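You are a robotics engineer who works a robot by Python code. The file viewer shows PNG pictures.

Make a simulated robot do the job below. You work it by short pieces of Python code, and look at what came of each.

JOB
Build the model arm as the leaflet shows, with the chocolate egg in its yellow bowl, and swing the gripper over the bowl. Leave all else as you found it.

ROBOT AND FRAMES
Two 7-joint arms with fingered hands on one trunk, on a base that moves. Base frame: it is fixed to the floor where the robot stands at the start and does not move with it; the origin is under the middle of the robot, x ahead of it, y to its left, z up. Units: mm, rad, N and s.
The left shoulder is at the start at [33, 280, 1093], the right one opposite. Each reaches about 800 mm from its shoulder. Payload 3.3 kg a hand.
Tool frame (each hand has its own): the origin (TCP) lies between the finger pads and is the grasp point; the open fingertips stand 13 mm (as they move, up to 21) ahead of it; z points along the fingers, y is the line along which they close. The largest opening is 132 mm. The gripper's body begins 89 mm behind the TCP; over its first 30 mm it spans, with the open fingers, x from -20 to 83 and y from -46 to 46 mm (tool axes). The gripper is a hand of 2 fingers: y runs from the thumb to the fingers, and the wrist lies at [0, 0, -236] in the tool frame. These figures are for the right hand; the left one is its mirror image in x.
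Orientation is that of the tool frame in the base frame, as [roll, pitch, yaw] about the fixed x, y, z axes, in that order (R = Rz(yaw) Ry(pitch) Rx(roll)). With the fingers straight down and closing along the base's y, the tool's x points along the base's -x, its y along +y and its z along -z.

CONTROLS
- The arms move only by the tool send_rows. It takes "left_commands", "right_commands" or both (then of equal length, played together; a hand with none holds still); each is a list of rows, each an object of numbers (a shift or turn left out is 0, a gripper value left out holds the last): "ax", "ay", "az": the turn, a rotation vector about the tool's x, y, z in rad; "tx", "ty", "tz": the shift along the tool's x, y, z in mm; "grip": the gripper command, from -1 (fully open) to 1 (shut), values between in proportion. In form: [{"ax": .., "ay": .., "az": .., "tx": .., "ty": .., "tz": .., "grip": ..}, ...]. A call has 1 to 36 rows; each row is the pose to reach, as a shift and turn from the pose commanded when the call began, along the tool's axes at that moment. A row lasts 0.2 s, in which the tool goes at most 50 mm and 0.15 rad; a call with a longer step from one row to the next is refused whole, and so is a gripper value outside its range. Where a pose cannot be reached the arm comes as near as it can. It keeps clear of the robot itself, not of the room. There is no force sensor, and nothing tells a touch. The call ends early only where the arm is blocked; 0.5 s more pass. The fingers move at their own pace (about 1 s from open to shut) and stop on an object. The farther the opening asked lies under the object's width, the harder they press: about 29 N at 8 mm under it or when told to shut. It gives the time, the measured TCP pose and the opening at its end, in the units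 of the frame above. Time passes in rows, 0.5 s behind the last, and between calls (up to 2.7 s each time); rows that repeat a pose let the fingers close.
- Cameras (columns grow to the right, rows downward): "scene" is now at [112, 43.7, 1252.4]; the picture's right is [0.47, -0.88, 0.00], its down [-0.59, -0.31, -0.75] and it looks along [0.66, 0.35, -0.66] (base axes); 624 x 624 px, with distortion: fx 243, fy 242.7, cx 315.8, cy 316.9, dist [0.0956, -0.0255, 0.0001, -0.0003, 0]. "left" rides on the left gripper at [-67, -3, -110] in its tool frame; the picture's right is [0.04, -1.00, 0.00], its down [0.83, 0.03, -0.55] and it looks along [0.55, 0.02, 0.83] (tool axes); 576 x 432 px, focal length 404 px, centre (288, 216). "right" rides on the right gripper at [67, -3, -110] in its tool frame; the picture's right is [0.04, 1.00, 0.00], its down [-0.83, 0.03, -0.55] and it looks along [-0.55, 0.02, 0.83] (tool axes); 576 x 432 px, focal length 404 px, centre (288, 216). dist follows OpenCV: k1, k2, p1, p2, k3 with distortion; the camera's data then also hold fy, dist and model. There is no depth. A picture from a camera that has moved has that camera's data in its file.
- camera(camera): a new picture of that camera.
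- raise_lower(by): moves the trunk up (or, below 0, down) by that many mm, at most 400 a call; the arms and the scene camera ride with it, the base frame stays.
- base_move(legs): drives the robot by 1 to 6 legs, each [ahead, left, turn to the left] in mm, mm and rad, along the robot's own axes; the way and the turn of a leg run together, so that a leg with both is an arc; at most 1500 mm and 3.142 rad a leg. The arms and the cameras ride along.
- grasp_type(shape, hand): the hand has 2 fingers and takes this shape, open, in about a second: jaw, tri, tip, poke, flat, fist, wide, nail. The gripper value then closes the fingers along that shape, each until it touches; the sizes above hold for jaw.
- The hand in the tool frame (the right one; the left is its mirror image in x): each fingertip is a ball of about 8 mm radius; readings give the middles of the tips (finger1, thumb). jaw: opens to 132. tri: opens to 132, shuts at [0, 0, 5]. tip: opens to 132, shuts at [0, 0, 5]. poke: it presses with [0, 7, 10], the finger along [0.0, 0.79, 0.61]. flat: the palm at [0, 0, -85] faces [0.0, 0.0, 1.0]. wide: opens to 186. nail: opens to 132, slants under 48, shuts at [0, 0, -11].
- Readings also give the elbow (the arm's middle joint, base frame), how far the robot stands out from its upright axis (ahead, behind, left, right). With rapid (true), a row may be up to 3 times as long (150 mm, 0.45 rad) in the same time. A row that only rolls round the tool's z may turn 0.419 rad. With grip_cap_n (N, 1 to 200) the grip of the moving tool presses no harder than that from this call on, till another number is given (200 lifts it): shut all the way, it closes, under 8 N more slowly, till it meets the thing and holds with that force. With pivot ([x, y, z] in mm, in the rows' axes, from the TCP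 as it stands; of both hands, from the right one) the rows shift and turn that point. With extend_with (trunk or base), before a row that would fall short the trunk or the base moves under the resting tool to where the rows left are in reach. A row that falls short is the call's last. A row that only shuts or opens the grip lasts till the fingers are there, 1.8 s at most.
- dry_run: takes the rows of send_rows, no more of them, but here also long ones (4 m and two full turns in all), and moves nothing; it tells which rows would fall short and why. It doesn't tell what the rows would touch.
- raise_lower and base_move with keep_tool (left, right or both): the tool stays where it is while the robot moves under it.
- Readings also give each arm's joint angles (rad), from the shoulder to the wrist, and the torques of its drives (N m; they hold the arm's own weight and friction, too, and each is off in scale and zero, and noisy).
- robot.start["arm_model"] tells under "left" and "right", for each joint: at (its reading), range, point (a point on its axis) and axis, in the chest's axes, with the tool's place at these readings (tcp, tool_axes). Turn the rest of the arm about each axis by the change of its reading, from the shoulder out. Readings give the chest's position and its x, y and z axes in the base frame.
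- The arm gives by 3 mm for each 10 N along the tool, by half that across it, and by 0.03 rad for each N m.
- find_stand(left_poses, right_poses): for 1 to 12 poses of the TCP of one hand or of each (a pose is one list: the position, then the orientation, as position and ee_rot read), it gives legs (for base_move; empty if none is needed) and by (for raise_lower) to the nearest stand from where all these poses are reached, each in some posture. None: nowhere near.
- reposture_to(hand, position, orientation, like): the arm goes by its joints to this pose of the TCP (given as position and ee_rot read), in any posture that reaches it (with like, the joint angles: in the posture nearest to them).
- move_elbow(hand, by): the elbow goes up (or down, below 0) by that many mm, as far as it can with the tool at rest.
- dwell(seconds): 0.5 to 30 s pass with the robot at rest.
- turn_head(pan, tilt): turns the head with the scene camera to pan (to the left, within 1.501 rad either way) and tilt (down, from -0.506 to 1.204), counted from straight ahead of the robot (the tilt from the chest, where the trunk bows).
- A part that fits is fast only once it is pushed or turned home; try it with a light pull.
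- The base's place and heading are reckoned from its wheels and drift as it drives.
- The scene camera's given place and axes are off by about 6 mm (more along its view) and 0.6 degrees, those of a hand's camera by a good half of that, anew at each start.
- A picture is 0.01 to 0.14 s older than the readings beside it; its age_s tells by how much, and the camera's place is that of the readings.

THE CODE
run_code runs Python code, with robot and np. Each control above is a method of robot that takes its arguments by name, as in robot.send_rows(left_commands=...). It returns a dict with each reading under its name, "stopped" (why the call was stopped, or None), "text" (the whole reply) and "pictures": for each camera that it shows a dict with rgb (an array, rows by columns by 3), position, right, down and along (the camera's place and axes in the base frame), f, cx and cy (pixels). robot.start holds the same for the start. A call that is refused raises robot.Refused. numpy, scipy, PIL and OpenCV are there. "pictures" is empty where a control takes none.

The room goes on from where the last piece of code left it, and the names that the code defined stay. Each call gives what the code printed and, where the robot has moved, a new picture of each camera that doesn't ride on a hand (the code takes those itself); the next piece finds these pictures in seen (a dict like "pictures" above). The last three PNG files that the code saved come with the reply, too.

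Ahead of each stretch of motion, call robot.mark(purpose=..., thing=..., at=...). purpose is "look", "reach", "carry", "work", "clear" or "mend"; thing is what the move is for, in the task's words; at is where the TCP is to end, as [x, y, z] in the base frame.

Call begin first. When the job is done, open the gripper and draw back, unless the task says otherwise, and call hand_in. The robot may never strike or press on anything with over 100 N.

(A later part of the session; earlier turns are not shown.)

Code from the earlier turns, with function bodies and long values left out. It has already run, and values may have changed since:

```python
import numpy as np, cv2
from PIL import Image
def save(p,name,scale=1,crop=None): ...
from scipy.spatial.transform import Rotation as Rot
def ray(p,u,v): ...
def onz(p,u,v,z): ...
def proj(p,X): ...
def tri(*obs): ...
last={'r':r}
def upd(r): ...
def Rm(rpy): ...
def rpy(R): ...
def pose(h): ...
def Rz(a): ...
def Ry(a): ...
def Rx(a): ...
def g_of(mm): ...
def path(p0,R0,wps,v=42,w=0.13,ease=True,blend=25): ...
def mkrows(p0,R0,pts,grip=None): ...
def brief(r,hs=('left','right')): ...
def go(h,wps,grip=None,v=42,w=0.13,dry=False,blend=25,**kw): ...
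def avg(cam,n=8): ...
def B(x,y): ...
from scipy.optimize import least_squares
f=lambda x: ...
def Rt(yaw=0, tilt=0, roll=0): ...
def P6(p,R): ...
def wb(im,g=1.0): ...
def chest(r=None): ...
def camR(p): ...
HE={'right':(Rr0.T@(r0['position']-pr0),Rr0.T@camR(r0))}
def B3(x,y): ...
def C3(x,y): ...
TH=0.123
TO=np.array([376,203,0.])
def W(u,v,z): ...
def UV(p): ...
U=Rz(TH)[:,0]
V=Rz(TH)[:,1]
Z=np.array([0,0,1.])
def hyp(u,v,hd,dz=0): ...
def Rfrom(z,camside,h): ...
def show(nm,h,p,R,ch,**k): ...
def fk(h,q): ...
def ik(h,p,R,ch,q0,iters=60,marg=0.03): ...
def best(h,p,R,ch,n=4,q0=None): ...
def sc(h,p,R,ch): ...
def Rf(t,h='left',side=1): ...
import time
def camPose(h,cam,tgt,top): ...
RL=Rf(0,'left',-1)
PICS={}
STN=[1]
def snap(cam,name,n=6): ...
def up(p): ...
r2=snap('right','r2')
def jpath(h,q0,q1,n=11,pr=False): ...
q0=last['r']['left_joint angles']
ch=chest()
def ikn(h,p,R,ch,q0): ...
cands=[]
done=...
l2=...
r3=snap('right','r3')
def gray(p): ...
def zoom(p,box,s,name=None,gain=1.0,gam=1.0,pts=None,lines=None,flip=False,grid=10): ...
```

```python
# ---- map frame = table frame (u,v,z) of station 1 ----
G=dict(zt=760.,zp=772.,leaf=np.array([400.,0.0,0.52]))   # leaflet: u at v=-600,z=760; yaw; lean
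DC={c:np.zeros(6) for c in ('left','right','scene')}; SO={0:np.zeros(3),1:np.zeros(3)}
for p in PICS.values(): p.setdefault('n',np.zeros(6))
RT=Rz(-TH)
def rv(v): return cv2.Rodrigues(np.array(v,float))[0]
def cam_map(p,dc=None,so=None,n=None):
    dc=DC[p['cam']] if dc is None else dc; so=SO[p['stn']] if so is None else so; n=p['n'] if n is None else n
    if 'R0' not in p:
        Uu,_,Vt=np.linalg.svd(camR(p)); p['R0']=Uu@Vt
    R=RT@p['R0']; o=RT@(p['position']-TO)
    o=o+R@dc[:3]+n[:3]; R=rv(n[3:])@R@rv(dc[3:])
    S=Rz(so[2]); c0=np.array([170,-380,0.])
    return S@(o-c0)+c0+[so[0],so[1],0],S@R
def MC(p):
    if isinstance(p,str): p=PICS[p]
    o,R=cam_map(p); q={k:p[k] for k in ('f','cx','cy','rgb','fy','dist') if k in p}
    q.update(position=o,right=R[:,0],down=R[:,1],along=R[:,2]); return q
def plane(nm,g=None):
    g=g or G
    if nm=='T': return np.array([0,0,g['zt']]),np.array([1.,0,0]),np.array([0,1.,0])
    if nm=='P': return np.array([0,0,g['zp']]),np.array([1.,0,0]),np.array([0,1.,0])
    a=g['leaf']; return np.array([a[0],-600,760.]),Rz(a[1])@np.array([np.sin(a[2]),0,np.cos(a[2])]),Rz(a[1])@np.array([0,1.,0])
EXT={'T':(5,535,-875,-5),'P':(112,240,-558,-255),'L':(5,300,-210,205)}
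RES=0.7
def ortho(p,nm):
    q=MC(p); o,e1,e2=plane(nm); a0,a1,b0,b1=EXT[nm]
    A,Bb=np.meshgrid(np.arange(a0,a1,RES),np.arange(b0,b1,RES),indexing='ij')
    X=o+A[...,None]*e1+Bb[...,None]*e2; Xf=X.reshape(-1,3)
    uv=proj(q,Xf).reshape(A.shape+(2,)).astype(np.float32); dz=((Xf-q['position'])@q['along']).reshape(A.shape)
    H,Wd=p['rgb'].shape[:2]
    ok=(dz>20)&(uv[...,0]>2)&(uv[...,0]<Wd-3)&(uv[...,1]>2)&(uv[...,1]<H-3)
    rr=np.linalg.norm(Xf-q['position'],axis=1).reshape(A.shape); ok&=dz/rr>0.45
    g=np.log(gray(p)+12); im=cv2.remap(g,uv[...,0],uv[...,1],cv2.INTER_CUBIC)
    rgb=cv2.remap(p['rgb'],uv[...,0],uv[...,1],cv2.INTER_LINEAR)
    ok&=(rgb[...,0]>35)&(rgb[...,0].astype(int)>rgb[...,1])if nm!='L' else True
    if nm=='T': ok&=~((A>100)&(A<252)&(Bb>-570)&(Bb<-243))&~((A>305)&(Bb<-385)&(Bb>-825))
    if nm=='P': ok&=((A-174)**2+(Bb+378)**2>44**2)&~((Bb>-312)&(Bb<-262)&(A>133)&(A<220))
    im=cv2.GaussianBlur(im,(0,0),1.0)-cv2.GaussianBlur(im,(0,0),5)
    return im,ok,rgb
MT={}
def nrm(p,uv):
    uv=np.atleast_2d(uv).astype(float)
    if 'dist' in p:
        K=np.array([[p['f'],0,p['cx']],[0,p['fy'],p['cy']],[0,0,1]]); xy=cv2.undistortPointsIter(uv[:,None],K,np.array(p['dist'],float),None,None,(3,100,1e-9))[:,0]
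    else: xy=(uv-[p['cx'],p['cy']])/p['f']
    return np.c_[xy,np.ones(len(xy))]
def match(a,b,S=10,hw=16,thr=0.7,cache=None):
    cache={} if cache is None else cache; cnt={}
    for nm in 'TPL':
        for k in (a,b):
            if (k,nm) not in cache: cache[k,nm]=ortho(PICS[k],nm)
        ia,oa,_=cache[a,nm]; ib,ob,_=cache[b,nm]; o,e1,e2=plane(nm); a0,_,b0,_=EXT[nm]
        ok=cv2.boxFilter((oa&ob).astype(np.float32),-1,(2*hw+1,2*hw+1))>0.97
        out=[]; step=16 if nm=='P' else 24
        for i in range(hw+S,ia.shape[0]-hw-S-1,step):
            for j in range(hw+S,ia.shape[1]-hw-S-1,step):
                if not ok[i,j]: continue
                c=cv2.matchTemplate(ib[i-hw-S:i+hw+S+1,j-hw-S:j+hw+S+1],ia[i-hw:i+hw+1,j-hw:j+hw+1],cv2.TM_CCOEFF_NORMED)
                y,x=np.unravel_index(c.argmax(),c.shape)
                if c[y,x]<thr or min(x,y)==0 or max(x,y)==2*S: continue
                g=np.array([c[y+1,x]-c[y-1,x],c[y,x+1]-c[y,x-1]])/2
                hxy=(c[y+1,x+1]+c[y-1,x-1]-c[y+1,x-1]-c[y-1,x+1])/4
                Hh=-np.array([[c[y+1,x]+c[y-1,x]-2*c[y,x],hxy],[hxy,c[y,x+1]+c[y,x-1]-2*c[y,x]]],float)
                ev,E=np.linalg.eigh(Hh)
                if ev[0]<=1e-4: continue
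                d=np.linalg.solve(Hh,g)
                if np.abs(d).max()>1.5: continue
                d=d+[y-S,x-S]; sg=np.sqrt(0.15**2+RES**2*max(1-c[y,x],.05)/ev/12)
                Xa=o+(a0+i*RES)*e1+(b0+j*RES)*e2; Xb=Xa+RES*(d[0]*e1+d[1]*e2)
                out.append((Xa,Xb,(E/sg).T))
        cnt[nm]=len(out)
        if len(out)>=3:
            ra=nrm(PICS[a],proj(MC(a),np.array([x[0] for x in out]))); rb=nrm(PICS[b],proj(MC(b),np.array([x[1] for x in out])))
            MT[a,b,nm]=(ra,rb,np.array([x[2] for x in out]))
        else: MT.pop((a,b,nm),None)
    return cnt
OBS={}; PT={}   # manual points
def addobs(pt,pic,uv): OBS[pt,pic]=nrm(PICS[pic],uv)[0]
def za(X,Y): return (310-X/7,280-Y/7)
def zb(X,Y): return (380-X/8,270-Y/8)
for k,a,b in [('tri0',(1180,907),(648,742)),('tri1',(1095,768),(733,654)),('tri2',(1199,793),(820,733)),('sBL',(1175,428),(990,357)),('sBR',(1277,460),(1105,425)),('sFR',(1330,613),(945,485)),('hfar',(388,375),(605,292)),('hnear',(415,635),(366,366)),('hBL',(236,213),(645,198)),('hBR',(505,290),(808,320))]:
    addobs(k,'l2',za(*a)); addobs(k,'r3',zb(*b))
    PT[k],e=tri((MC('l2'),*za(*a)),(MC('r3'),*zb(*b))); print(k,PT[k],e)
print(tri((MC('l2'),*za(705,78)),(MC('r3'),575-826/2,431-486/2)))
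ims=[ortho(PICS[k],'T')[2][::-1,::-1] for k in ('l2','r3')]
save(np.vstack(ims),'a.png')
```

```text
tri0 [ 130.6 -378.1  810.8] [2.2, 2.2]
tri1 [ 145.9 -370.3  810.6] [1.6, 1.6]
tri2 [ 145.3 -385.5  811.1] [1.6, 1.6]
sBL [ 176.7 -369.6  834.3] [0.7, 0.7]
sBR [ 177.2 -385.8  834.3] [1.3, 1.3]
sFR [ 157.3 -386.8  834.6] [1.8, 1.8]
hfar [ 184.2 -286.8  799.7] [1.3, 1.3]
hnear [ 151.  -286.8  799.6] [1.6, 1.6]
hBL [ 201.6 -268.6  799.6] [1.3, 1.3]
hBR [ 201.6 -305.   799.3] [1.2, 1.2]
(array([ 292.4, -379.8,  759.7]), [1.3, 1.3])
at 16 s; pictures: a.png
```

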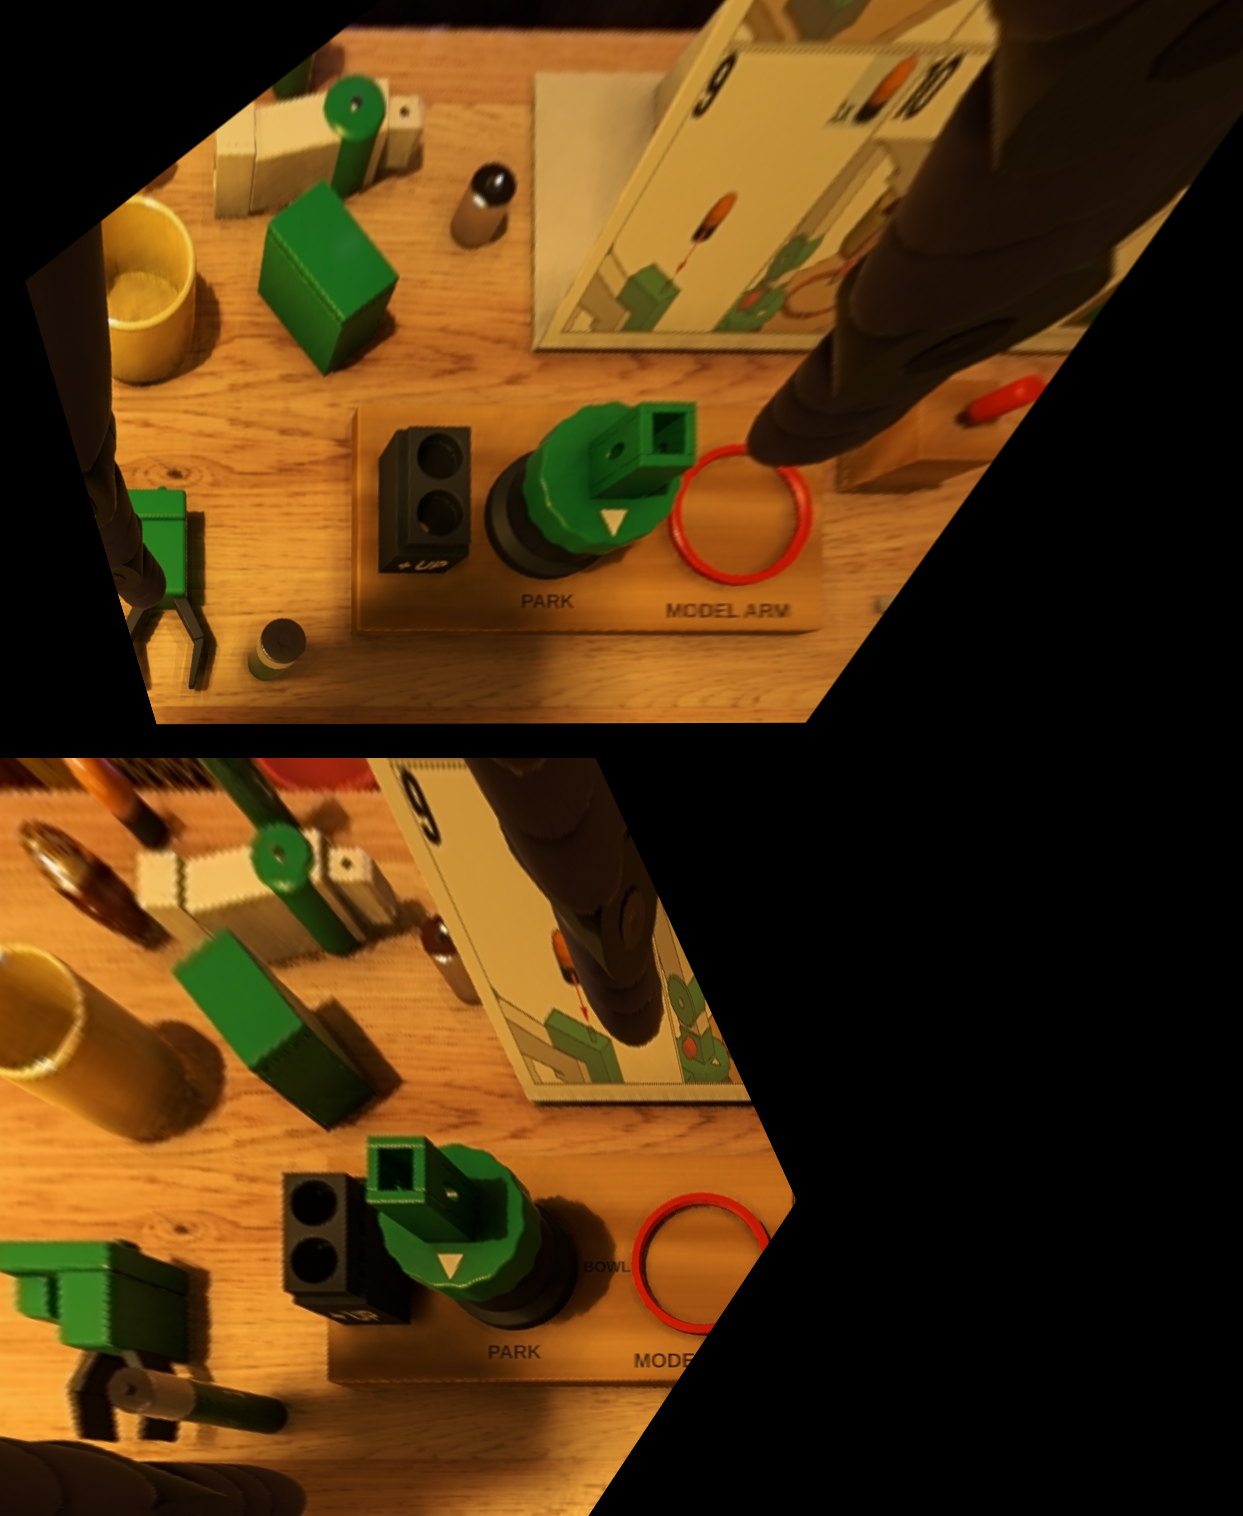

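```python
EXT={'T':(5,500,-875,-5),'P':(75,232,-560,-252),'L':(0,300,-215,222)}
G.update(zt=759.,zp=769.,leaf=np.array([292.,0.0,0.5]))
def ortho(p,nm):
    q=MC(p); o,e1,e2=plane(nm); a0,a1,b0,b1=EXT[nm]
    A,Bb=np.meshgrid(np.arange(a0,a1,RES),np.arange(b0,b1,RES),indexing='ij')
    X=o+A[...,None]*e1+Bb[...,None]*e2; Xf=X.reshape(-1,3)
    uv=proj(q,Xf).reshape(A.shape+(2,)).astype(np.float32); dz=((Xf-q['position'])@q['along']).reshape(A.shape)
    H,Wd=p['rgb'].shape[:2]
    ok=(dz>20)&(uv[...,0]>2)&(uv[...,0]<Wd-3)&(uv[...,1]>2)&(uv[...,1]<H-3)
    rr=np.linalg.norm(Xf-q['position'],axis=1).reshape(A.shape); ok&=dz/rr>0.55
    g=np.log(gray(p)+12); im=cv2.remap(g,uv[...,0],uv[...,1],cv2.INTER_CUBIC)
    rgb=cv2.remap(p['rgb'],uv[...,0],uv[...,1],cv2.INTER_LINEAR)
    rb=cv2.GaussianBlur(rgb,(0,0),2).astype(int)
    if nm!='L': ok&=(rb[...,0]>55)&(rb[...,0]>1.22*rb[...,1])
    else: ok&=cv2.GaussianBlur(rgb,(0,0),6)[...,0]>55
    if nm=='T': ok&=~((A>68)&(A<245)&(Bb>-570)&(Bb<-245))&~((A>283)&(Bb<-372)&(Bb>-825))
    if nm=='P': ok&=((A-167)**2+(Bb+378)**2>42**2)&~((Bb>-312)&(Bb<-262)&(A>127)&(A<208))&(np.abs(np.hypot(A-166,Bb+500)-43)>7)
    im=cv2.GaussianBlur(im,(0,0),1.0)-cv2.GaussianBlur(im,(0,0),5)
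    return im,ok,rgb
from scipy.sparse import lil_matrix
SIGC={'left':(2.2,.005),'right':(2.2,.005),'scene':(4.5,.009)}
def ba(free=None,verbose=True,fs=1.5):
    used=sorted({k[0] for k in MT}|{k[1] for k in MT}|{k[1] for k in OBS})
    full=free is None; names=used if full else [n for n in used if n in free]
    stns=sorted({PICS[n]['stn'] for n in names}-{1}) if full else sorted({PICS[n]['stn'] for n in names}-{PICS[n]['stn'] for n in used if n not in names}-{1})
    blocks=[]
    if full: blocks+=[(('dc',c),DC[c]) for c in DC]+[(('g',0),np.r_[G['zt'],G['zp'],G['leaf']])]+[(('pt',k),PT[k]) for k in PT]
    blocks+=[(('so',s),SO[s]) for s in stns]+[(('n',n),PICS[n]['n']) for n in names]
    off={};i=0
    for k,v in blocks: off[k]=slice(i,i+len(v)); i+=len(v)
    x=np.concatenate([v for k,v in blocks]).astype(float)
    def put(x):
        for k,s in off.items():
            v=x[s].copy()
            if k[0]=='dc': DC[k[1]]=v
            elif k[0]=='g': G.update(zt=v[0],zp=v[1],leaf=v[2:])
            elif k[0]=='pt': PT[k[1]]=v
            elif k[0]=='so': SO[k[1]]=v
            else: PICS[k[1]]['n']=v
    cm={}
    def cam(n):
        if n not in cm: cm[n]=cam_map(PICS[n])
        return cm[n]
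    def dep(n): p=PICS[n]; return [('dc',p['cam']),('so',p['stn']),('n',n)]
    terms=[]
    def fm(k):
        def f():
            ra,rb,Wt=MT[k]; o,e1,e2=plane(k[2]); nn=np.cross(e1,e2); Xs=[]
            for n,r_ in ((k[0],ra),(k[1],rb)):
                c,R=cam(n); d=r_@R.T; Xs.append(c+d*(((o-c)@nn)/(d@nn))[:,None])
            D=Xs[0]-Xs[1]; s=2.0 if 'scene' in (PICS[k[0]]['cam'],PICS[k[1]]['cam']) else 1
            return np.einsum('nij,nj->ni',Wt,np.c_[D@e1,D@e2]).ravel()/s
        return f
    def fo(k):
        def f():
            c,R=cam(k[1]); d=R.T@(PT[k[0]]-c); return (d[:2]/d[2]-OBS[k][:2])*PICS[k[1]]['f']/0.5
        return f
    for k in MT:
        if k[0] in names or k[1] in names: terms.append((k,fm(k),dep(k[0])+dep(k[1])+[('g',0)],True))
    for k in OBS:
        if k[1] in names: terms.append((k,fo(k),dep(k[1])+[('pt',k[0])],True))
    pri=np.zeros(len(x))
    for k,s in off.items():
        if k[0]=='dc': pri[s]=1/np.repeat(SIGC[k[1]],3)
        if k[0]=='n': pri[s]=1/np.repeat((1.0,.0012),3)
        if k[0]=='so': pri[s]=1/np.array([15,15,.02])
    for it in range(12):
        put(x); cm.clear(); res=[t[1]() for t in terms]
        Js=[{} for t in terms]
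        for k,s in off.items():
            idx=[j for j,t in enumerate(terms) if k in t[2]]
            for i in range(s.start,s.stop):
                x2=x.copy(); x2[i]+=1e-5; put(x2); cm.clear()
                for j in idx: Js[j][i]=(terms[j][1]()-res[j])/1e-5
        Hh=np.diag(pri**2+1e-8); g=pri**2*x
        for r_,Jd in zip(res,Js):
            if not Jd: continue
            n2=(r_.reshape(-1,2)**2).sum(1); c2=(fs*max(1,4-it))**2; w=np.repeat(1/(1+n2/c2)**(1 if it<4 else 2),2)
            ii=list(Jd); J=np.stack([Jd[i] for i in ii],1)
            Hh[np.ix_(ii,ii)]+=J.T@(J*w[:,None]); g[ii]+=J.T@(w*r_)
        dx=-np.linalg.solve(Hh,g); x=x+dx
    put(x); cm.clear(); sd=np.sqrt(np.diag(np.linalg.inv(Hh)))
    if verbose:
        for k,s in off.items():
            if k[0]=='pt' or (k[0]=='n' and verbose<2 and full): continue
            v=x[s];e=sd[s]; scl=np.array([1,1,1,1e3,1e3,1e3]) if len(v)==6 else (np.array([1,1,1e3]) if len(v)==3 else np.array([1,1,1,1e3,1e3]))
            print(k,np.round(v*scl,1),'+-',np.round(e*scl,1))
        if verbose>=2 or not full:
            print('; '.join(f"{t[0][0]}-{t[0][1]}{t[0][2]} {int((np.linalg.norm(t[1]().reshape(-1,2),axis=1)<2.5).sum())}/{len(t[1]())//2}" for t in terms if len(t[0])==3))
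import itertools
t0=time.time()
for rep in range(2):
    cache={}
    for a,b in itertools.combinations(['l2','r3','r2','h1','s3','r0','s2','l1'],2):
        if {a,b}=={'r2','r3'}: continue
        c=match(a,b,S=14 if rep==0 else 6,cache=cache)
    ba(verbose=2*rep)
print(time.time()-t0)
for k in PT: print(k,PT[k],end='; ')
```

```text
('dc', 'left') [-2.5  0.9  3.7 -0.2 -0.9 -4.6] +- [0.8 1.  1.3 1.5 1.5 1.7]
('dc', 'right') [ 2.7 -0.2 -0.4  0.4 -3.2 -2.4] +- [0.9 1.3 1.  0.7 1.5 1.2]
('dc', 'scene') [  0.1  -2.   -0.2 -11.6  -1.2  -9.7] +- [1.2 1.5 1.4 1.  1.6 1.5]
('g', 0) [761.4 775.6 283.9   3.  524.4] +- [1.4 1.4 1.4 2.  0.8]
('so', 0) [ 1.5 -3.5 -0.1] +- [1.1 1.2 1.1]
('n', 'h1') [-1.2  0.6  0.8 -0.3  2.1 -0.2] +- [0.8 0.8 0.6 0.8 0.9 0.8]
('n', 'l1') [ 0.1 -0.4 -0.3 -0.2 -0.1 -0. ] +- [0.9 1.  0.8 1.2 1.2 1. ]
('n', 'l2') [ 0.7 -1.   0.2 -0.3  0.   0.2] +- [0.9 0.9 0.8 1.1 1.1 1. ]
('n', 'r0') [-0.2  0.  -0.6 -0.7 -0.3 -0.1] +- [0.9 0.8 0.6 0.9 0.7 1. ]
('n', 'r2') [-0.1  0.5 -0.9  1.  -0.5  0.7] +- [0.6 0.6 0.5 0.7 0.7 0.7]
('n', 'r3') [ 0.7  0.4  0.7  0.8  0.1 -0.3] +- [0.6 0.6 0.5 0.7 0.7 0.7]
('n', 's2') [ 0.2 -0.1  0.1 -0.1  0.1  0.1] +- [0.9 0.8 0.7 0.9 0.9 1. ]
('n', 's3') [-0.2  0.  -0.   0.   0.1  0.1] +- [0.9 0.8 0.7 0.9 0.9 1. ]
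l2-r3T 69/77; l2-r3P 38/49; l2-r3L 19/20; l2-r2T 71/81; l2-r2P 33/51; l2-r2L 17/18; l2-h1L 49/49; l2-s3P 52/62; l2-s3L 51/51; l2-r0T 21/23; l2-r0P 11/12; l2-s2T 75/80; l2-s2P 31/39; l2-s2L 46/46; r3-h1L 17/17; r3-s3T 97/99; r3-s3P 45/49; r3-s3L 17/17; r3-r0T 29/30; r3-r0P 8/8; r3-s2T 64/66; r3-s2P 26/31; r3-s2L 10/10; r2-h1L 16/16; r2-s3T 101/103; r2-s3P 50/50; r2-s3L 15/15; r2-r0T 30/31; r2-r0P 7/11; r2-s2T 70/70; r2-s2P 36/43; r2-s2L 10/10; h1-s3L 259/260; h1-s2L 183/186; s3-r0T 56/57; s3-r0P 11/14; s3-s2T 396/404; s3-s2P 55/71; s3-s2L 337/340; s3-l1T 11/11; r0-s2T 54/55; r0-s2P 11/13; r0-l1T 8/8; s2-l1T 11/11; l2-s3T 113/114
31.210705518722534
tri0 [ 130.8 -378.3  813.8]; tri1 [ 145.6 -370.5  813.3]; tri2 [ 145.1 -385.5  813.7]; sBL [ 175.7 -369.5  836.3]; sBR [ 176.7 -385.5  836.6]; sFR [ 157.  -386.4  836.9]; hfar [ 182.9 -288.3  802.8]; hnear [ 150.2 -288.4  802.7]; hBL [ 200.1 -270.4  802.7]; hBR [ 200.3 -306.2  802.3];
at 16 s; pictures: none, as the robot has not moved
```

```python
from scipy.ndimage import map_coordinates, gaussian_filter
def circ(c,r,n=48,a0=0,a1=2*np.pi,e1=(1,0,0),e2=(0,1,0)):
    t=np.linspace(a0,a1,n); return np.array(c,float)+r*(np.cos(t)[:,None]*np.array(e1)+np.sin(t)[:,None]*np.array(e2))
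def seg(a,b,n=10,m=0.1):
    t=np.linspace(m,1-m,n)[:,None]; return np.array(a,float)*(1-t)+np.array(b,float)*t
def cylsil(q,c0,c1,r,n=10,m=0.08):
    c0=np.array(c0,float);c1=np.array(c1,float); ax=(c1-c0)/np.linalg.norm(c1-c0)
    d=q['position']-c0; d=d-ax*(d@ax); D=np.linalg.norm(d); d/=D; t=np.cross(ax,d); ca=r/D; sa=np.sqrt(1-ca*ca)
    return [seg(c0+r*(ca*d+s*sa*t),c1+r*(ca*d+s*sa*t),n,m) for s in (1,-1)]
def neararc(q,c,r,n=20,span=1.35,far=False):
    d=q['position']-np.array(c); a=np.arctan2(d[1],d[0])+(np.pi if far else 0); return circ(c,r,n,a-span,a+span)
def efit(model,x0,pics,sig=None,rng_=(4,2.5,1.5,1.2),verbose=True,cams=None):
    """model(x,q,name)-> list of 3D polylines"""
    x=np.array(x0,float); Q={n:(cams[n] if cams else MC(n)) for n in pics}
    IM={n:[gaussian_filter(np.sqrt(Q[n]['rgb'][...,c].astype(float)+4),0.6) for c in range(3)] for n in pics}
    sig=np.full(len(x),50.) if sig is None else np.array(sig,float)
    def P2(x): return [[np.atleast_2d(proj(Q[n],L)) for L in model(x,Q[n],n)] for n in pics]
    for R_ in rng_:
        T=[];N=[];Wt=[]
        for n,Ls in zip(pics,P2(x)):
            for L in Ls:
                tg=np.gradient(L,axis=0); tg/=np.linalg.norm(tg,axis=1)[:,None]+1e-9; nn=np.c_[-tg[:,1],tg[:,0]]
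                s=np.arange(-R_-.5,R_+.51,0.1); S=L[:,None]+s[None,:,None]*nn[:,None]
                g=sum(np.gradient(map_coordinates(im,[S[...,1],S[...,0]],order=3,mode='nearest'),0.1,axis=1)**2 for im in IM[n])**.5
                k=(g*np.exp(-(s/(2*R_))**2)).argmax(1); ok=(k>2)&(k<len(s)-3)
                H,Wd=IM[n][0].shape; ok&=(L[:,0]>2)&(L[:,0]<Wd-3)&(L[:,1]>2)&(L[:,1]<H-3)
                T.append(L+s[k][:,None]*nn);N.append(nn);Wt.append(ok*np.clip(g[np.arange(len(k)),k]/0.5,0,1)*(0.5 if 'dist' in Q[n] else 1))
        T=np.vstack(T);N=np.vstack(N);Wt=np.concatenate(Wt)
        def f(x):
            L=np.vstack([l for Ls in P2(x) for l in Ls]); e=((L-T)*N).sum(1)/0.4
            return np.r_[Wt*np.sign(e)*np.sqrt(2*np.log1p(e*e/2)),(x-x0)/sig]
        o=least_squares(f,x,x_scale=np.minimum(sig,1)); x=o.x
    sd=np.sqrt(np.diag(np.linalg.inv(o.jac.T@o.jac)))
    if verbose: print('fit',np.round(x,3).tolist(),'sd',np.round(sd,2).tolist(),'rms',round(float(np.sqrt((o.fun**2).mean())),2))
    return x
def overlay(model,x,pics,name,size=600,gam=0.6,pad=14,cams=None,draw=True):
    ims=[]
    for n in pics:
        q=cams[n] if cams else MC(n); Ls=[np.atleast_2d(proj(q,L)) for L in model(x,q,n)]; A=np.vstack(Ls); c=(A.min(0)+A.max(0))/2; h=int((A.max(0)-A.min(0)).max()/2+pad); c=c.round()
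        flip=bool(q['down'][2]>0)
        im=zoom(q,(c[0]-h,c[1]-h,c[0]+h,c[1]+h),size/(2*h),gam=gam,lines=Ls if draw else None,flip=flip); ims.append(cv2.resize(im,(size,size)))
    k=3 if len(ims)>4 or len(ims)==3 else 2
    while len(ims)%k and len(ims)>k: ims.append(np.zeros_like(ims[0]))
    Image.fromarray(np.vstack([np.hstack(ims[i:i+k]) for i in range(0,len(ims),k)])).save(name)
def U2(X,Y): return (575-X/2+.25,431-Y/2+.25)
print(tri((MC('l2'),*U2(386,661)),(MC('r3'),*U2(257,366))))
def mbat(x,q,n):
    u,v,z,r,zb=x; return [circ([u,v,z],r)]+cylsil(q,[u,v,zb],[u,v,z],r)+[neararc(q,[u,v,zb],r)]
b1=efit(mbat,[74,-201,811,13,761],['l2','r3','r2','r0'])
overlay(mbat,b1,['l2','r3','r0'],'a.png',size=480)
def mhole(x,q,n):
    u,v,z,r,d,a=x; e=np.array([np.cos(a),np.sin(a),0]); c=np.array([u,v,z]); return [circ(c+e*d/2,r),circ(c-e*d/2,r)]
hh=efit(mhole,[166.5,-288.3,802.7,13.5,33,0],['l2','r3','r2'],sig=[9,9,9,9,9,.05])
overlay(mhole,hh,['l2','r3'],'b.png')
b2t,e=tri((MC('r3'),*U2(827,242)),(MC('s3'),*B3(705,100))); print(b2t,e)
overlay(mbat,[b2t[0],b2t[1],b2t[2],12.7,761],['r3','r2','s3'],'c.png',size=480,draw=False)
```

```text
(array([  74.4, -196.6,  807.7]), [0.7, 0.7])
fit [73.573, -196.13, 808.736, 12.732, 762.617] sd [0.03, 0.03, 0.05, 0.02, 0.08] rms 0.76
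fit [166.621, -288.303, 802.868, 13.249, 32.866, 0.003] sd [0.04, 0.04, 0.04, 0.03, 0.08, 0.0] rms 0.34
[ 472.6 -212.7  807.5] [0.2, 0.2]
at 16 s; pictures: a.png, b.png, c.png
```

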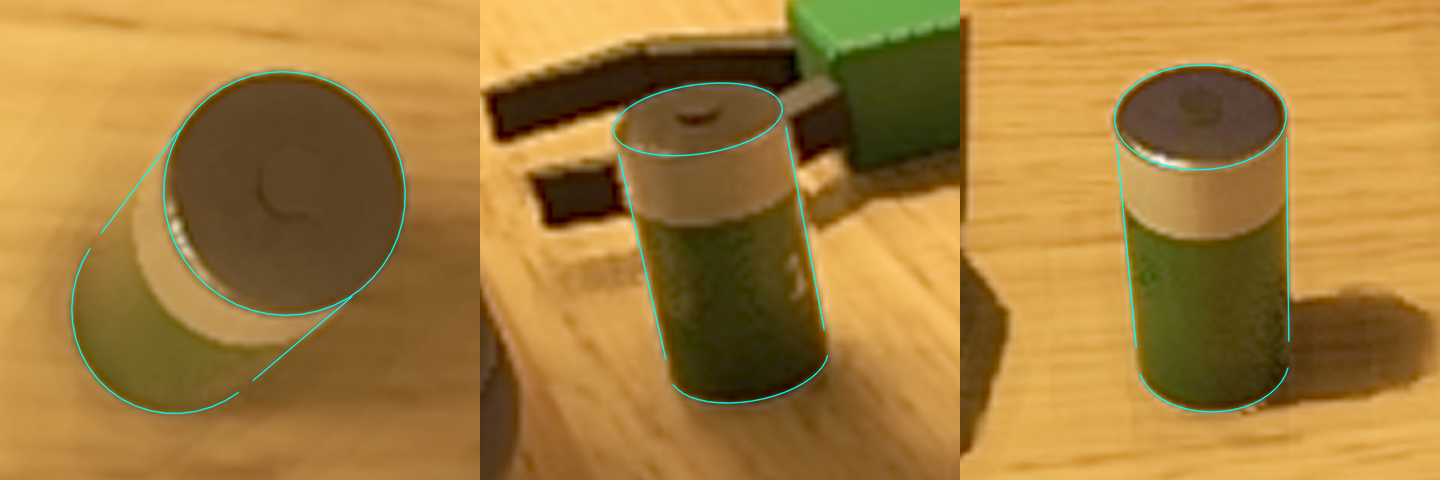

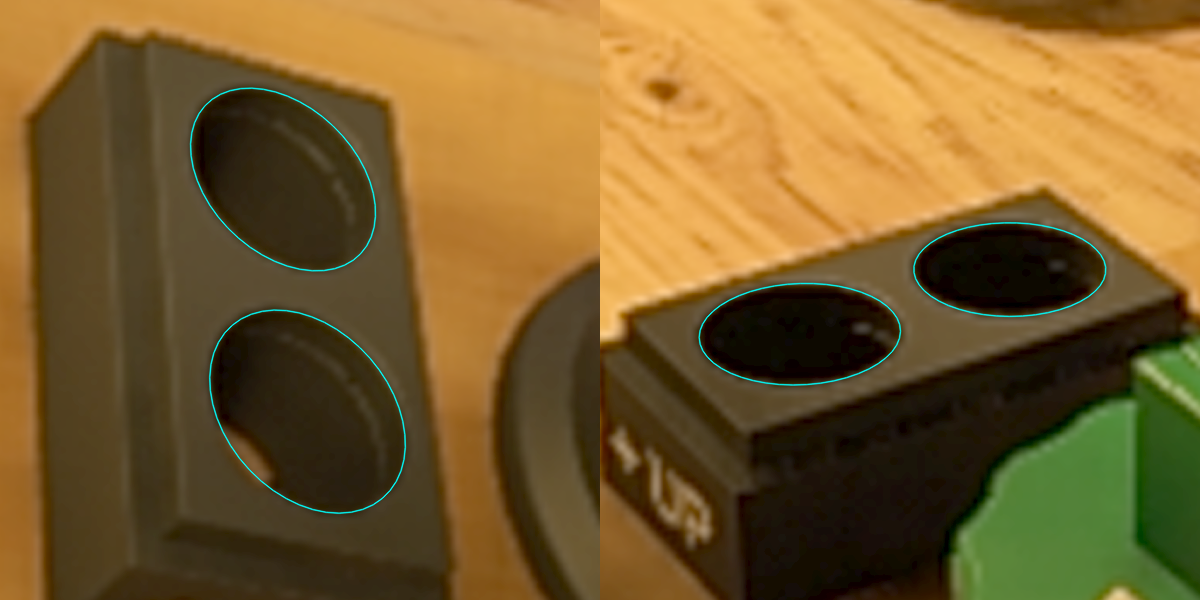

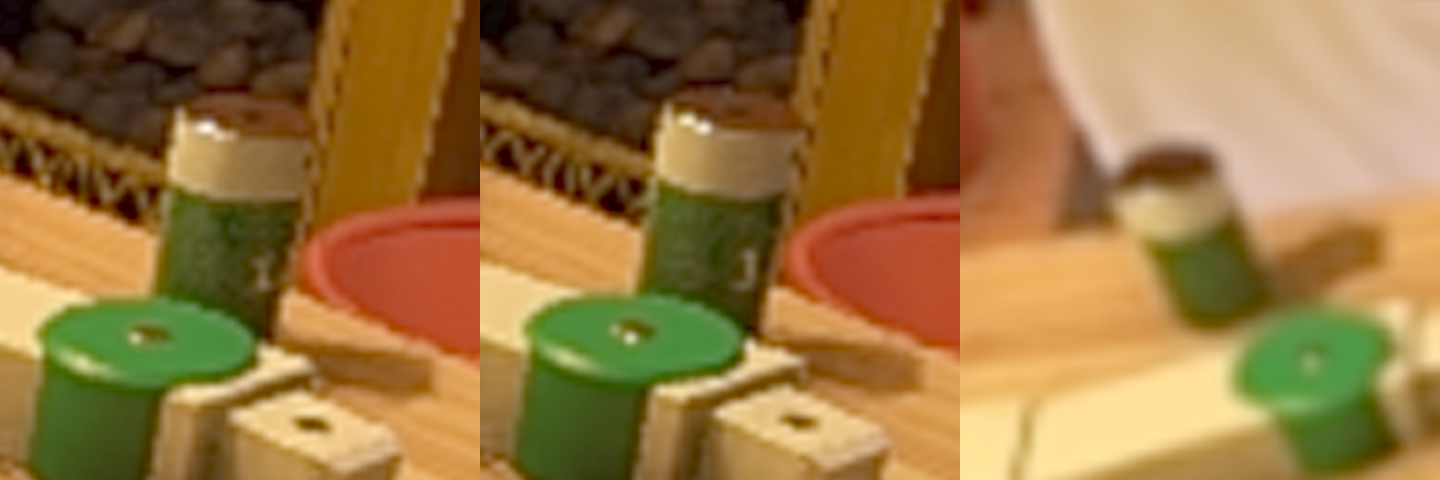

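```python
HEt={'left':np.array([-67.,-3,-110]),'right':np.array([67.,-3,-110])}
HEs={'left':[HE['left'][1]],'right':[HE['right'][1]]}
for n in ('l2','r2','r3'): p=PICS[n]; HEs[p['cam']].append(p['tcp'][1].T@camR(p))
def HER(h): return Rot.from_matrix(HEs[h]).mean().as_matrix()
def tool_map(n):
    p=PICS[n]; o,R=cam_map(p,dc=np.zeros(6)); Rt_=R@HER(p['cam']).T; return o-Rt_@HEt[p['cam']],Rt_
C_=np.array([170,-380,0.])
def b2m(p,R=None):
    so=SO[STN[0]]; S=Rz(so[2]); x=S@(UV(p)-C_)+C_+[so[0],so[1],0]
    return x if R is None else (x,S@RT@R)
def m2b(x,R=None):
    so=SO[STN[0]]; S=Rz(so[2]); p=W(*(S.T@(np.array(x,float)-C_-[so[0],so[1],0])+C_))
    return p if R is None else (p,RT.T@S.T@R)
EST={'left':tool_map('l2'),'right':tool_map('r3')}
eu,ev,ez=np.eye(3)
def mark(purpose,thing,x): robot.mark(purpose=purpose,thing=thing,at=[round(float(a),1) for a in m2b(x)])
def after(h,r,tgt,quiet=False):
    x,R=b2m(*pose(h)); d=x-tgt[0]; a=Rot.from_matrix(R@tgt[1].T).as_rotvec()
    if not quiet: print(h,'t',r['t'],'stop',r['stopped'],'at',x,'err',d,np.round(a*1e3).tolist(),'open',r[h+'_opening'],'tips',r[h+'_fingertips'],'\n   q',r[h+'_joint angles'],'tq',r[h+'_joint torques'],'elb',b2m(r[h+'_elbow']))
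    EST[h]=(np.array(tgt[0],float),tgt[1]) if (r['stopped'] is None and np.linalg.norm(d)<8) else (x,R)
def plan(h,wps,grip=None,v=42,w=0.13,blend=25,hold=0,gripat=0):
    p0,R0=EST[h]; pts=path(p0,R0,wps,v,w,blend=blend); pts+= [pts[-1]]*hold
    rows=mkrows(p0,R0,pts)
    if grip is not None:
        for i,row in enumerate(rows):
            if pts[i][2]>=gripat: row['grip']=float(grip)
    return rows
def mv(h,wps,grip=None,v=42,w=0.13,dry=False,blend=25,hold=0,gripat=0,**kw):
    rows=plan(h,wps,grip,v,w,blend,hold,gripat)
    if dry:
        r=robot.dry_run(**{h+'_commands':rows}); print(len(rows),r['text'].split('\n')[0]); return 'every row is in reach' in r['text']
    r=upd(robot.send_rows(**{h+'_commands':rows},**kw)); after(h,r,wps[-1]); return r
def grip(h,g,**kw):
    r=upd(robot.send_rows(**{h+'_commands':[dict(grip=float(g))]},**kw)); after(h,r,EST[h]); return r
def loc(cam,name,refs,S=10,n=6,full=False):
    p=snap(cam,name,n); p['n']=np.zeros(6)
    if cam!='scene' and last['r'].get('text'): HEs[cam].append(p['tcp'][1].T@camR(p))
    for rep in range(2):
        cache={}
        for b in refs: match(name,b,S=S if rep==0 else 5,cache=cache)
        ba(free=[name],verbose=(rep==1))
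    if full: ba()
    if cam!='scene':
        t=tool_map(name); print('tool',t[0],'vs est',t[0]-EST[cam][0],np.round(1e3*Rot.from_matrix(t[1]@EST[cam][1].T).as_rotvec(),1)); EST[cam]=t
    return p
print(EST)
RB=Rfrom(-ez,-eu,'left')
tg=np.array([b1[0],b1[1],840])
mv('left',[(tg+[0,0,25],RB),(tg,RB)],dry=True)
mark('reach','first battery',tg)
mv('left',[(tg+[0,0,25],RB),(tg,RB)],grip=g_of(50))
l3=loc('left','l3',['l2','r3','r0','s3'],full=True)
save(up(l3),'a.png',2)
```

```text
{'left': (array([  69.8, -192.2,  920.1]), array([[ 1. , -0. , -0. ],
       [-0. , -0.9, -0.5],
       [-0. ,  0.5, -0.9]])), 'right': (array([  64.9, -489.3,  921.1]), array([[-0.5, -0.8,  0.2],
       [-0.7,  0.6,  0.3],
       [-0.4, -0. , -0.9]]))}
6 every row is in reach
left t 17.8 stop None at [  75.1 -196.2  841.3] err [ 1.5 -0.1  1.3] [7.0, -3.0, 3.0] open 54.3 tips [[0.1, 34.2, 6.4], [0.5, -38.1, 5.2]] 
   q [2.059, 0.511, -1.887, 2.094, -1.304, 0.26, 1.571] tq [11.58, -0.39, 5.21, -1.63, 0.0, 0.0, -0.07] elb [  10.9   -6.5 1191.9]
l3 he [ -67.2   -5.5 -110. ] [-0.0024, 0.0013, 0.0008]
('n', 'l3') [-0.2 -1.7 -0.4  0.3  2.   0.8] +- [0.1 0.1 0.1 0.4 0.4 0.4]
l3-l2T 76/80; l3-l2P 3/3; l3-r3T 48/61; l3-r0T 21/24; l3-s3T 77/79
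('dc', 'left') [-3.   1.3  3.4  1.2 -1.2 -3.9] +- [0.7 0.9 1.1 1.  1.2 1.4]
('dc', 'right') [ 2.9  0.3 -0.7  0.4 -4.  -1.7] +- [0.9 1.2 1.  0.7 1.4 1.1]
('dc', 'scene') [ -0.3  -2.5  -0.7 -11.7  -0.4  -8.9] +- [1.2 1.4 1.4 1.  1.5 1.4]
('g', 0) [761.9 776.2 283.4   1.9 524.6] +- [1.3 1.3 1.4 1.8 0.8]
('so', 0) [ 1.5 -3.1 -0.2] +- [1.1 1.2 1.1]
tool [  74.8 -194.8  841.1] vs est [1.2 1.3 1.1] [ 4.4 -3.2  2.8]
at 18 s; pictures: scene, a.png
```

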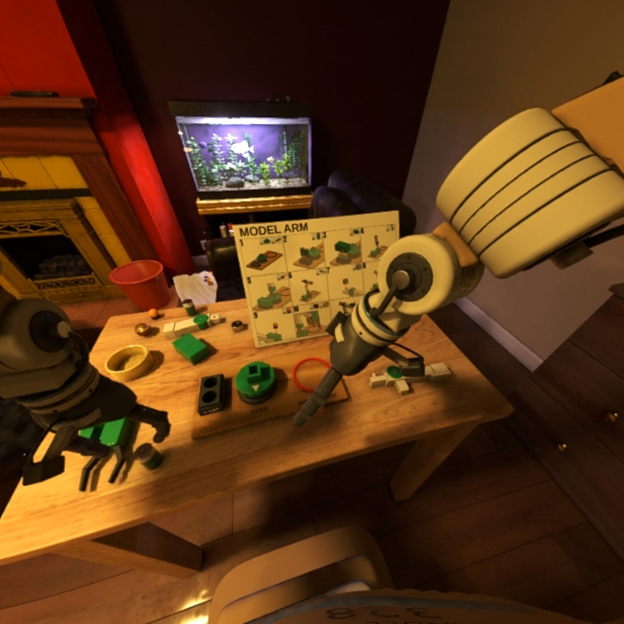

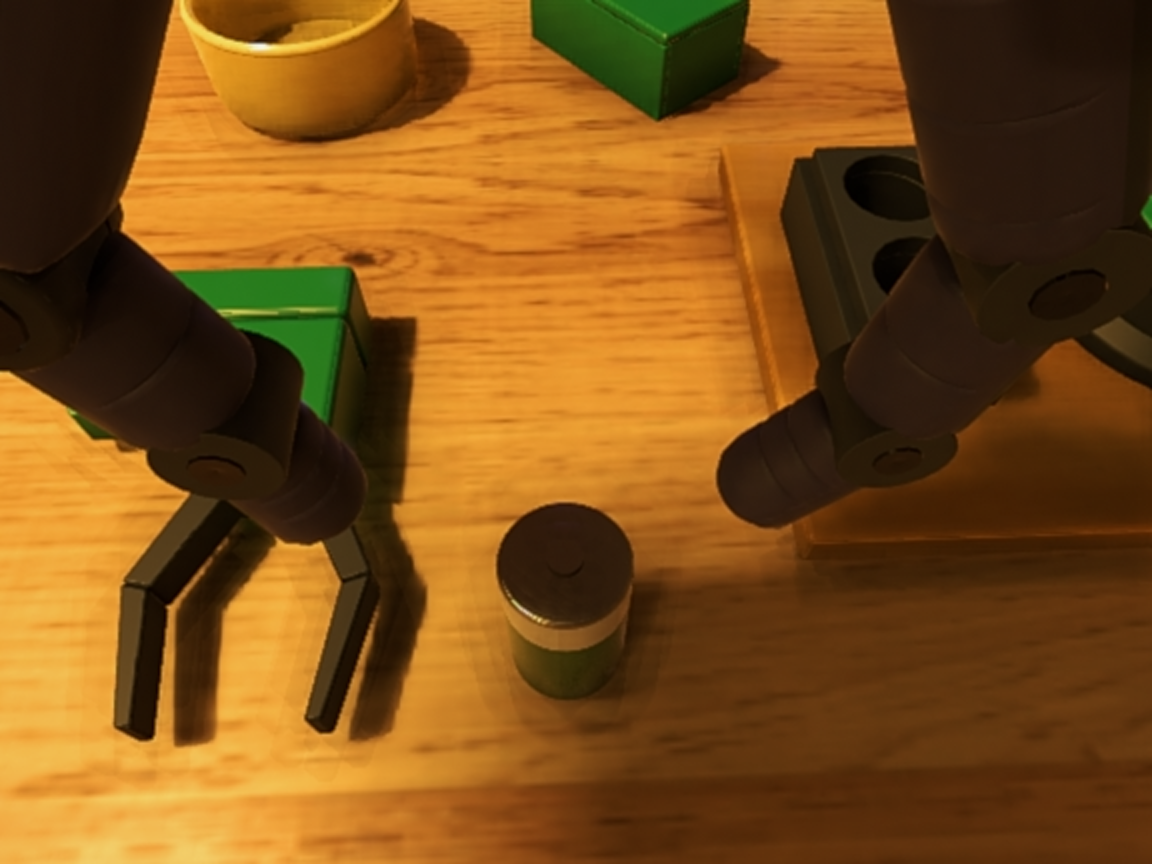

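```python
r4=loc('right','r4',['l2','l3','r3','s3'])
b1=efit(mbat,b1,['l2','l3','r3','r0'])
def sph(q,c,r,a0=0,a1=2*np.pi,n=40):
    d=np.array(c)-q['position']; D=np.linalg.norm(d); d/=D; e1=q['right']-d*(d@q['right']); e1/=np.linalg.norm(e1); e2=np.cross(d,e1)
    return circ(np.array(c)-d*r*r/D,r*np.sqrt(1-r*r/D/D),n,a0,a1,e1,e2)
def tips(h):
    p,R=EST[h]; return [p+R@np.array(t) for t in last['r'][h+'_fingertips']]
tp=tips('left')
def mt(x,q,n): return [sph(q,t,8.5) for t in tp]+mbat(b1,q,n)
overlay(mt,None,['l3','r4'],'a.png',size=750,gam=0.45,pad=30)
```

```text
r4 he [  66.3   -2.2 -110.1] [0.0004, -0.0005, -0.0017]
('n', 'r4') [ 0.8  0.5  0.6  0.9 -0.  -0.3] +- [0.  0.1 0.  0.1 0.1 0.1]
r4-l2T 75/84; r4-l2P 12/21; r4-l2L 18/18; r4-l3T 50/60; r4-l3P 2/3; r4-r3T 235/256; r4-r3P 31/46; r4-r3L 21/21; r4-s3T 96/99; r4-s3P 23/27; r4-s3L 18/18
tool [  64.8 -489.7  921. ] vs est [-0.1 -0.4 -0.1] [ 0.4  0.6 -0.5]
fit [73.748, -195.87, 809.262, 12.783, 763.356] sd [0.03, 0.02, 0.06, 0.02, 0.09] rms 0.73
at 18 s; pictures: a.png
```

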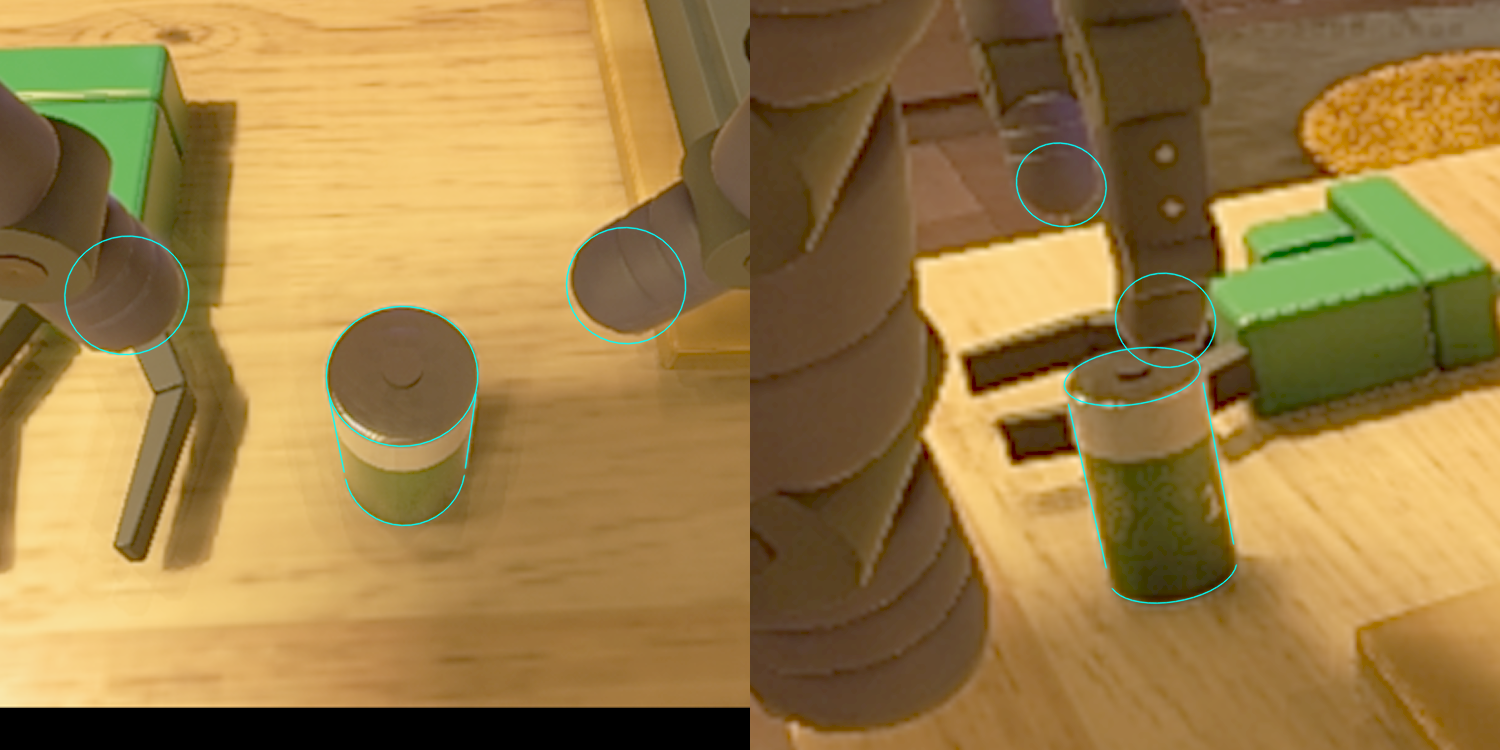

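```python
tg=np.array([b1[0],b1[1]-1.0,b1[2]-3.8])
mark('reach','first battery',tg)
mv('left',[(tg,RB)],grip=g_of(42),v=25)
r=grip('left',1,grip_cap_n=22)
l4=snap('left','l4'); save(up(l4),'a.png',2)
```

```text
left t 18.9 stop None at [  73.6 -195.8  804.2] err [-0.1  1.1 -1.3] [-4.0, 2.0, 3.0] open 41.0 tips [[0.2, 29.4, 5.7], [-0.7, -28.6, 4.5]] 
   q [1.997, 0.49, -1.984, 2.082, -1.208, 0.162, 1.566] tq [12.89, 0.0, 5.0, -0.6, -0.07, 0.04, -0.01] elb [  20.9  -10.6 1177.9]
left t 20.2 stop None at [  73.7 -195.7  804.2] err [-0.   1.1 -1.3] [-4.0, 2.0, 3.0] open 22.1 tips [[0.0, 18.7, 5.7], [-0.5, -18.7, 3.9]] 
   q [1.997, 0.49, -1.984, 2.084, -1.208, 0.161, 1.567] tq [12.37, -0.88, 5.35, -0.85, 0.01, 0.05, 0.0] elb [  20.9  -10.6 1177.9]
l4 he [ -67.6   -3.  -110.5] [0.0, 0.0003, -0.0001]
at 20 s; pictures: scene, a.png
```

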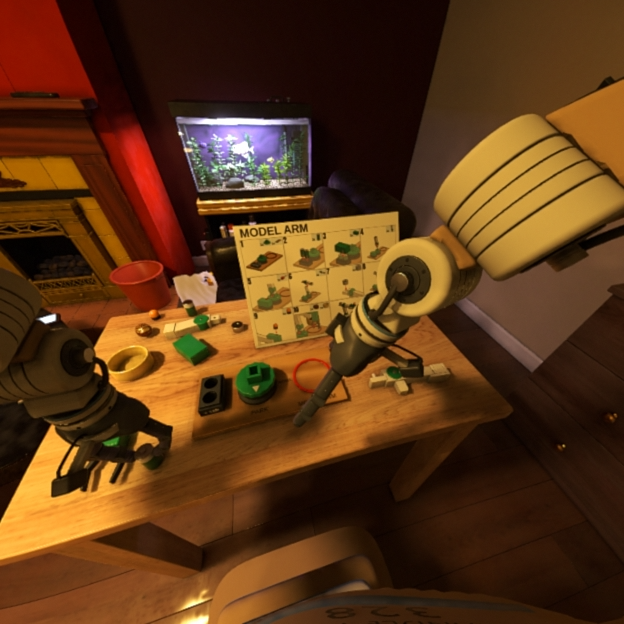

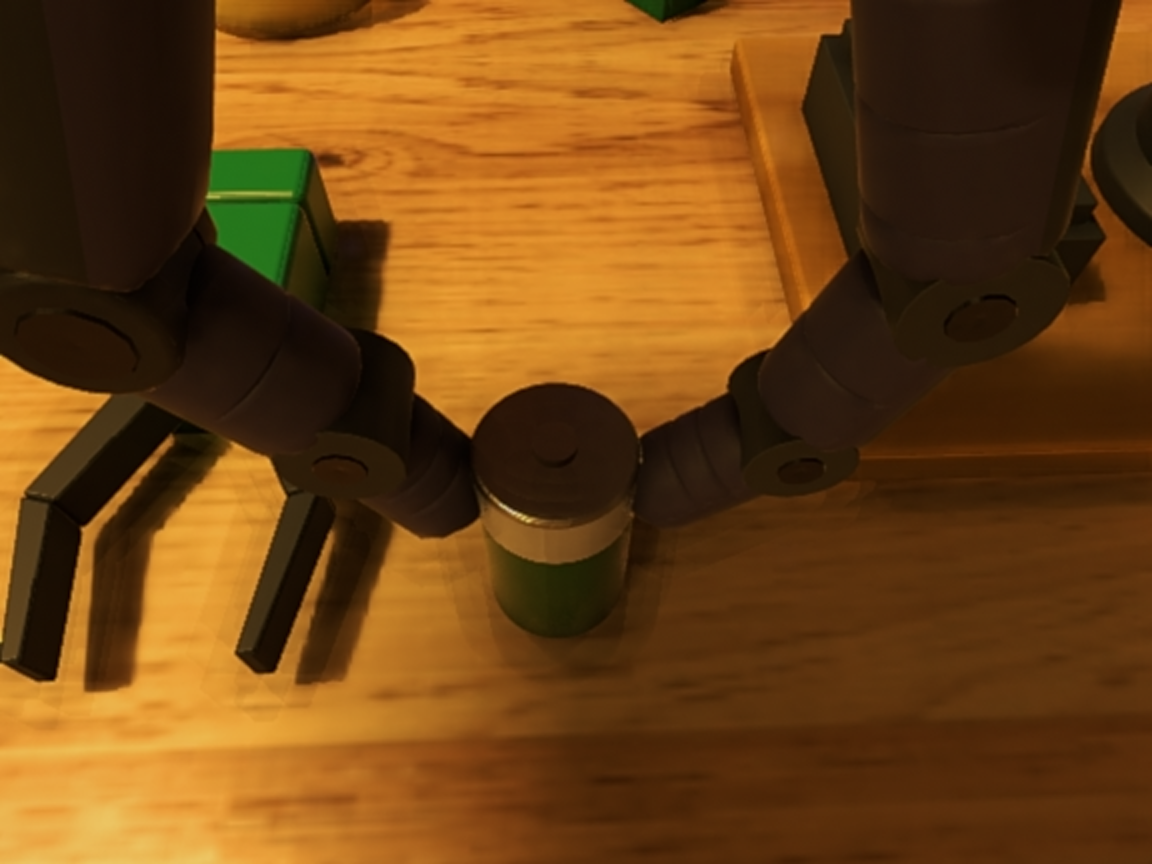

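```python
def camtool(h):
    dc=DC[h]; R=HER(h); p=dict(position=HEt[h]+R@dc[:3],f=403.6,cx=288.,cy=216.); R=R@rv(dc[3:]); p.update(right=R[:,0],down=R[:,1],along=R[:,2]); return p
ct=camtool('left')
for XY,xx in (((801,470),-10),((980,317),-12),((340,470),-10),((77,340),-12),((858,460),-10),((1068,290),-12)):
    o,d=ray(ct,*U2(*XY)); print(XY,o+d*(xx-o[0])/d[0])
hh=efit(mhole,hh,['l2','r3','r2','r4'],sig=[9,9,9,9,9,.05])
HF=np.array([hh[0]+hh[4]/2,hh[1],hh[2]]); HN=np.array([hh[0]-hh[4]/2,hh[1],hh[2]])
p0=EST['left'][0]; tg=HF+[0,0,8+43.5]
wps=[(p0+[0,0,55],RB),(tg+[-10,10,12],RB),(tg,RB)]
if mv('left',wps,dry=True,v=30):
    mark('carry','first battery',tg); mv('left',wps,v=30)
    l5=loc('left','l5',['l2','l3','r3','s3']); r5=loc('right','r5',['r4','l2'])
    save(up(l5),'a.png',2); zoom(r5,(200,170,380,340),6,'b.png',gam=0.6,flip=True)
```

```text
(801, 470) [-10.   33.  -14.9]
(980, 317) [-12.   42.8 -47.4]
(340, 470) [-10.  -27.6 -18.7]
(77, 340) [-12.  -45.7 -47.7]
(858, 460) [-10.  40. -17.]
(1068, 290) [-12.   49.8 -51. ]
fit [166.769, -288.133, 803.452, 13.237, 32.858, 0.002] sd [0.04, 0.04, 0.04, 0.02, 0.07, 0.0] rms 0.34
8 every row is in reach
left t 22.8 stop None at [ 182.6 -284.9  854.1] err [-0.6  3.3 -0.9] [-2.0, 2.0, 3.0] open 21.5 tips [[0.0, 18.7, 5.7], [-0.4, -17.2, 3.7]] 
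   q [2.065, 0.052, -2.075, 1.333, -1.199, 0.527, 1.281] tq [14.82, 1.54, 4.62, -2.07, 0.08, 0.05, -0.03] elb [  28.7 -131.4 1202.5]
l5 he [ -68.2   -3.7 -110. ] [-0.0003, 0.0004, -0.0012]
('n', 'l5') [-0.1 -0.6 -0.1  0.2 -0.6 -1.9] +- [0.1 0.2 0.1 0.7 0.4 0.4]
l5-l2T 51/54; l5-l3T 22/24; l5-r3T 25/33; l5-s3T 27/28
tool [ 181.4 -284.8  854. ] vs est [-1.8  3.3 -0.9] [-1.6  1.4  2.2]
r5 he [  64.8   -1.4 -110.1] [0.0017, 0.0021, 0.0002]
('n', 'r5') [-0.3 -0.5 -0.5  1.7 -1.2  0.3] +- [0.1 0.1 0.1 0.1 0.1 0.1]
r5-r4T 174/186; r5-r4P 26/32; r5-r4L 19/20; r5-l2T 64/68; r5-l2P 23/32; r5-l2L 19/19
tool [  65.  -490.3  921. ] vs est [ 0.2 -0.6 -0. ] [ 1.2 -0.2 -0. ]
at 23 s; pictures: scene, a.png, b.png
```

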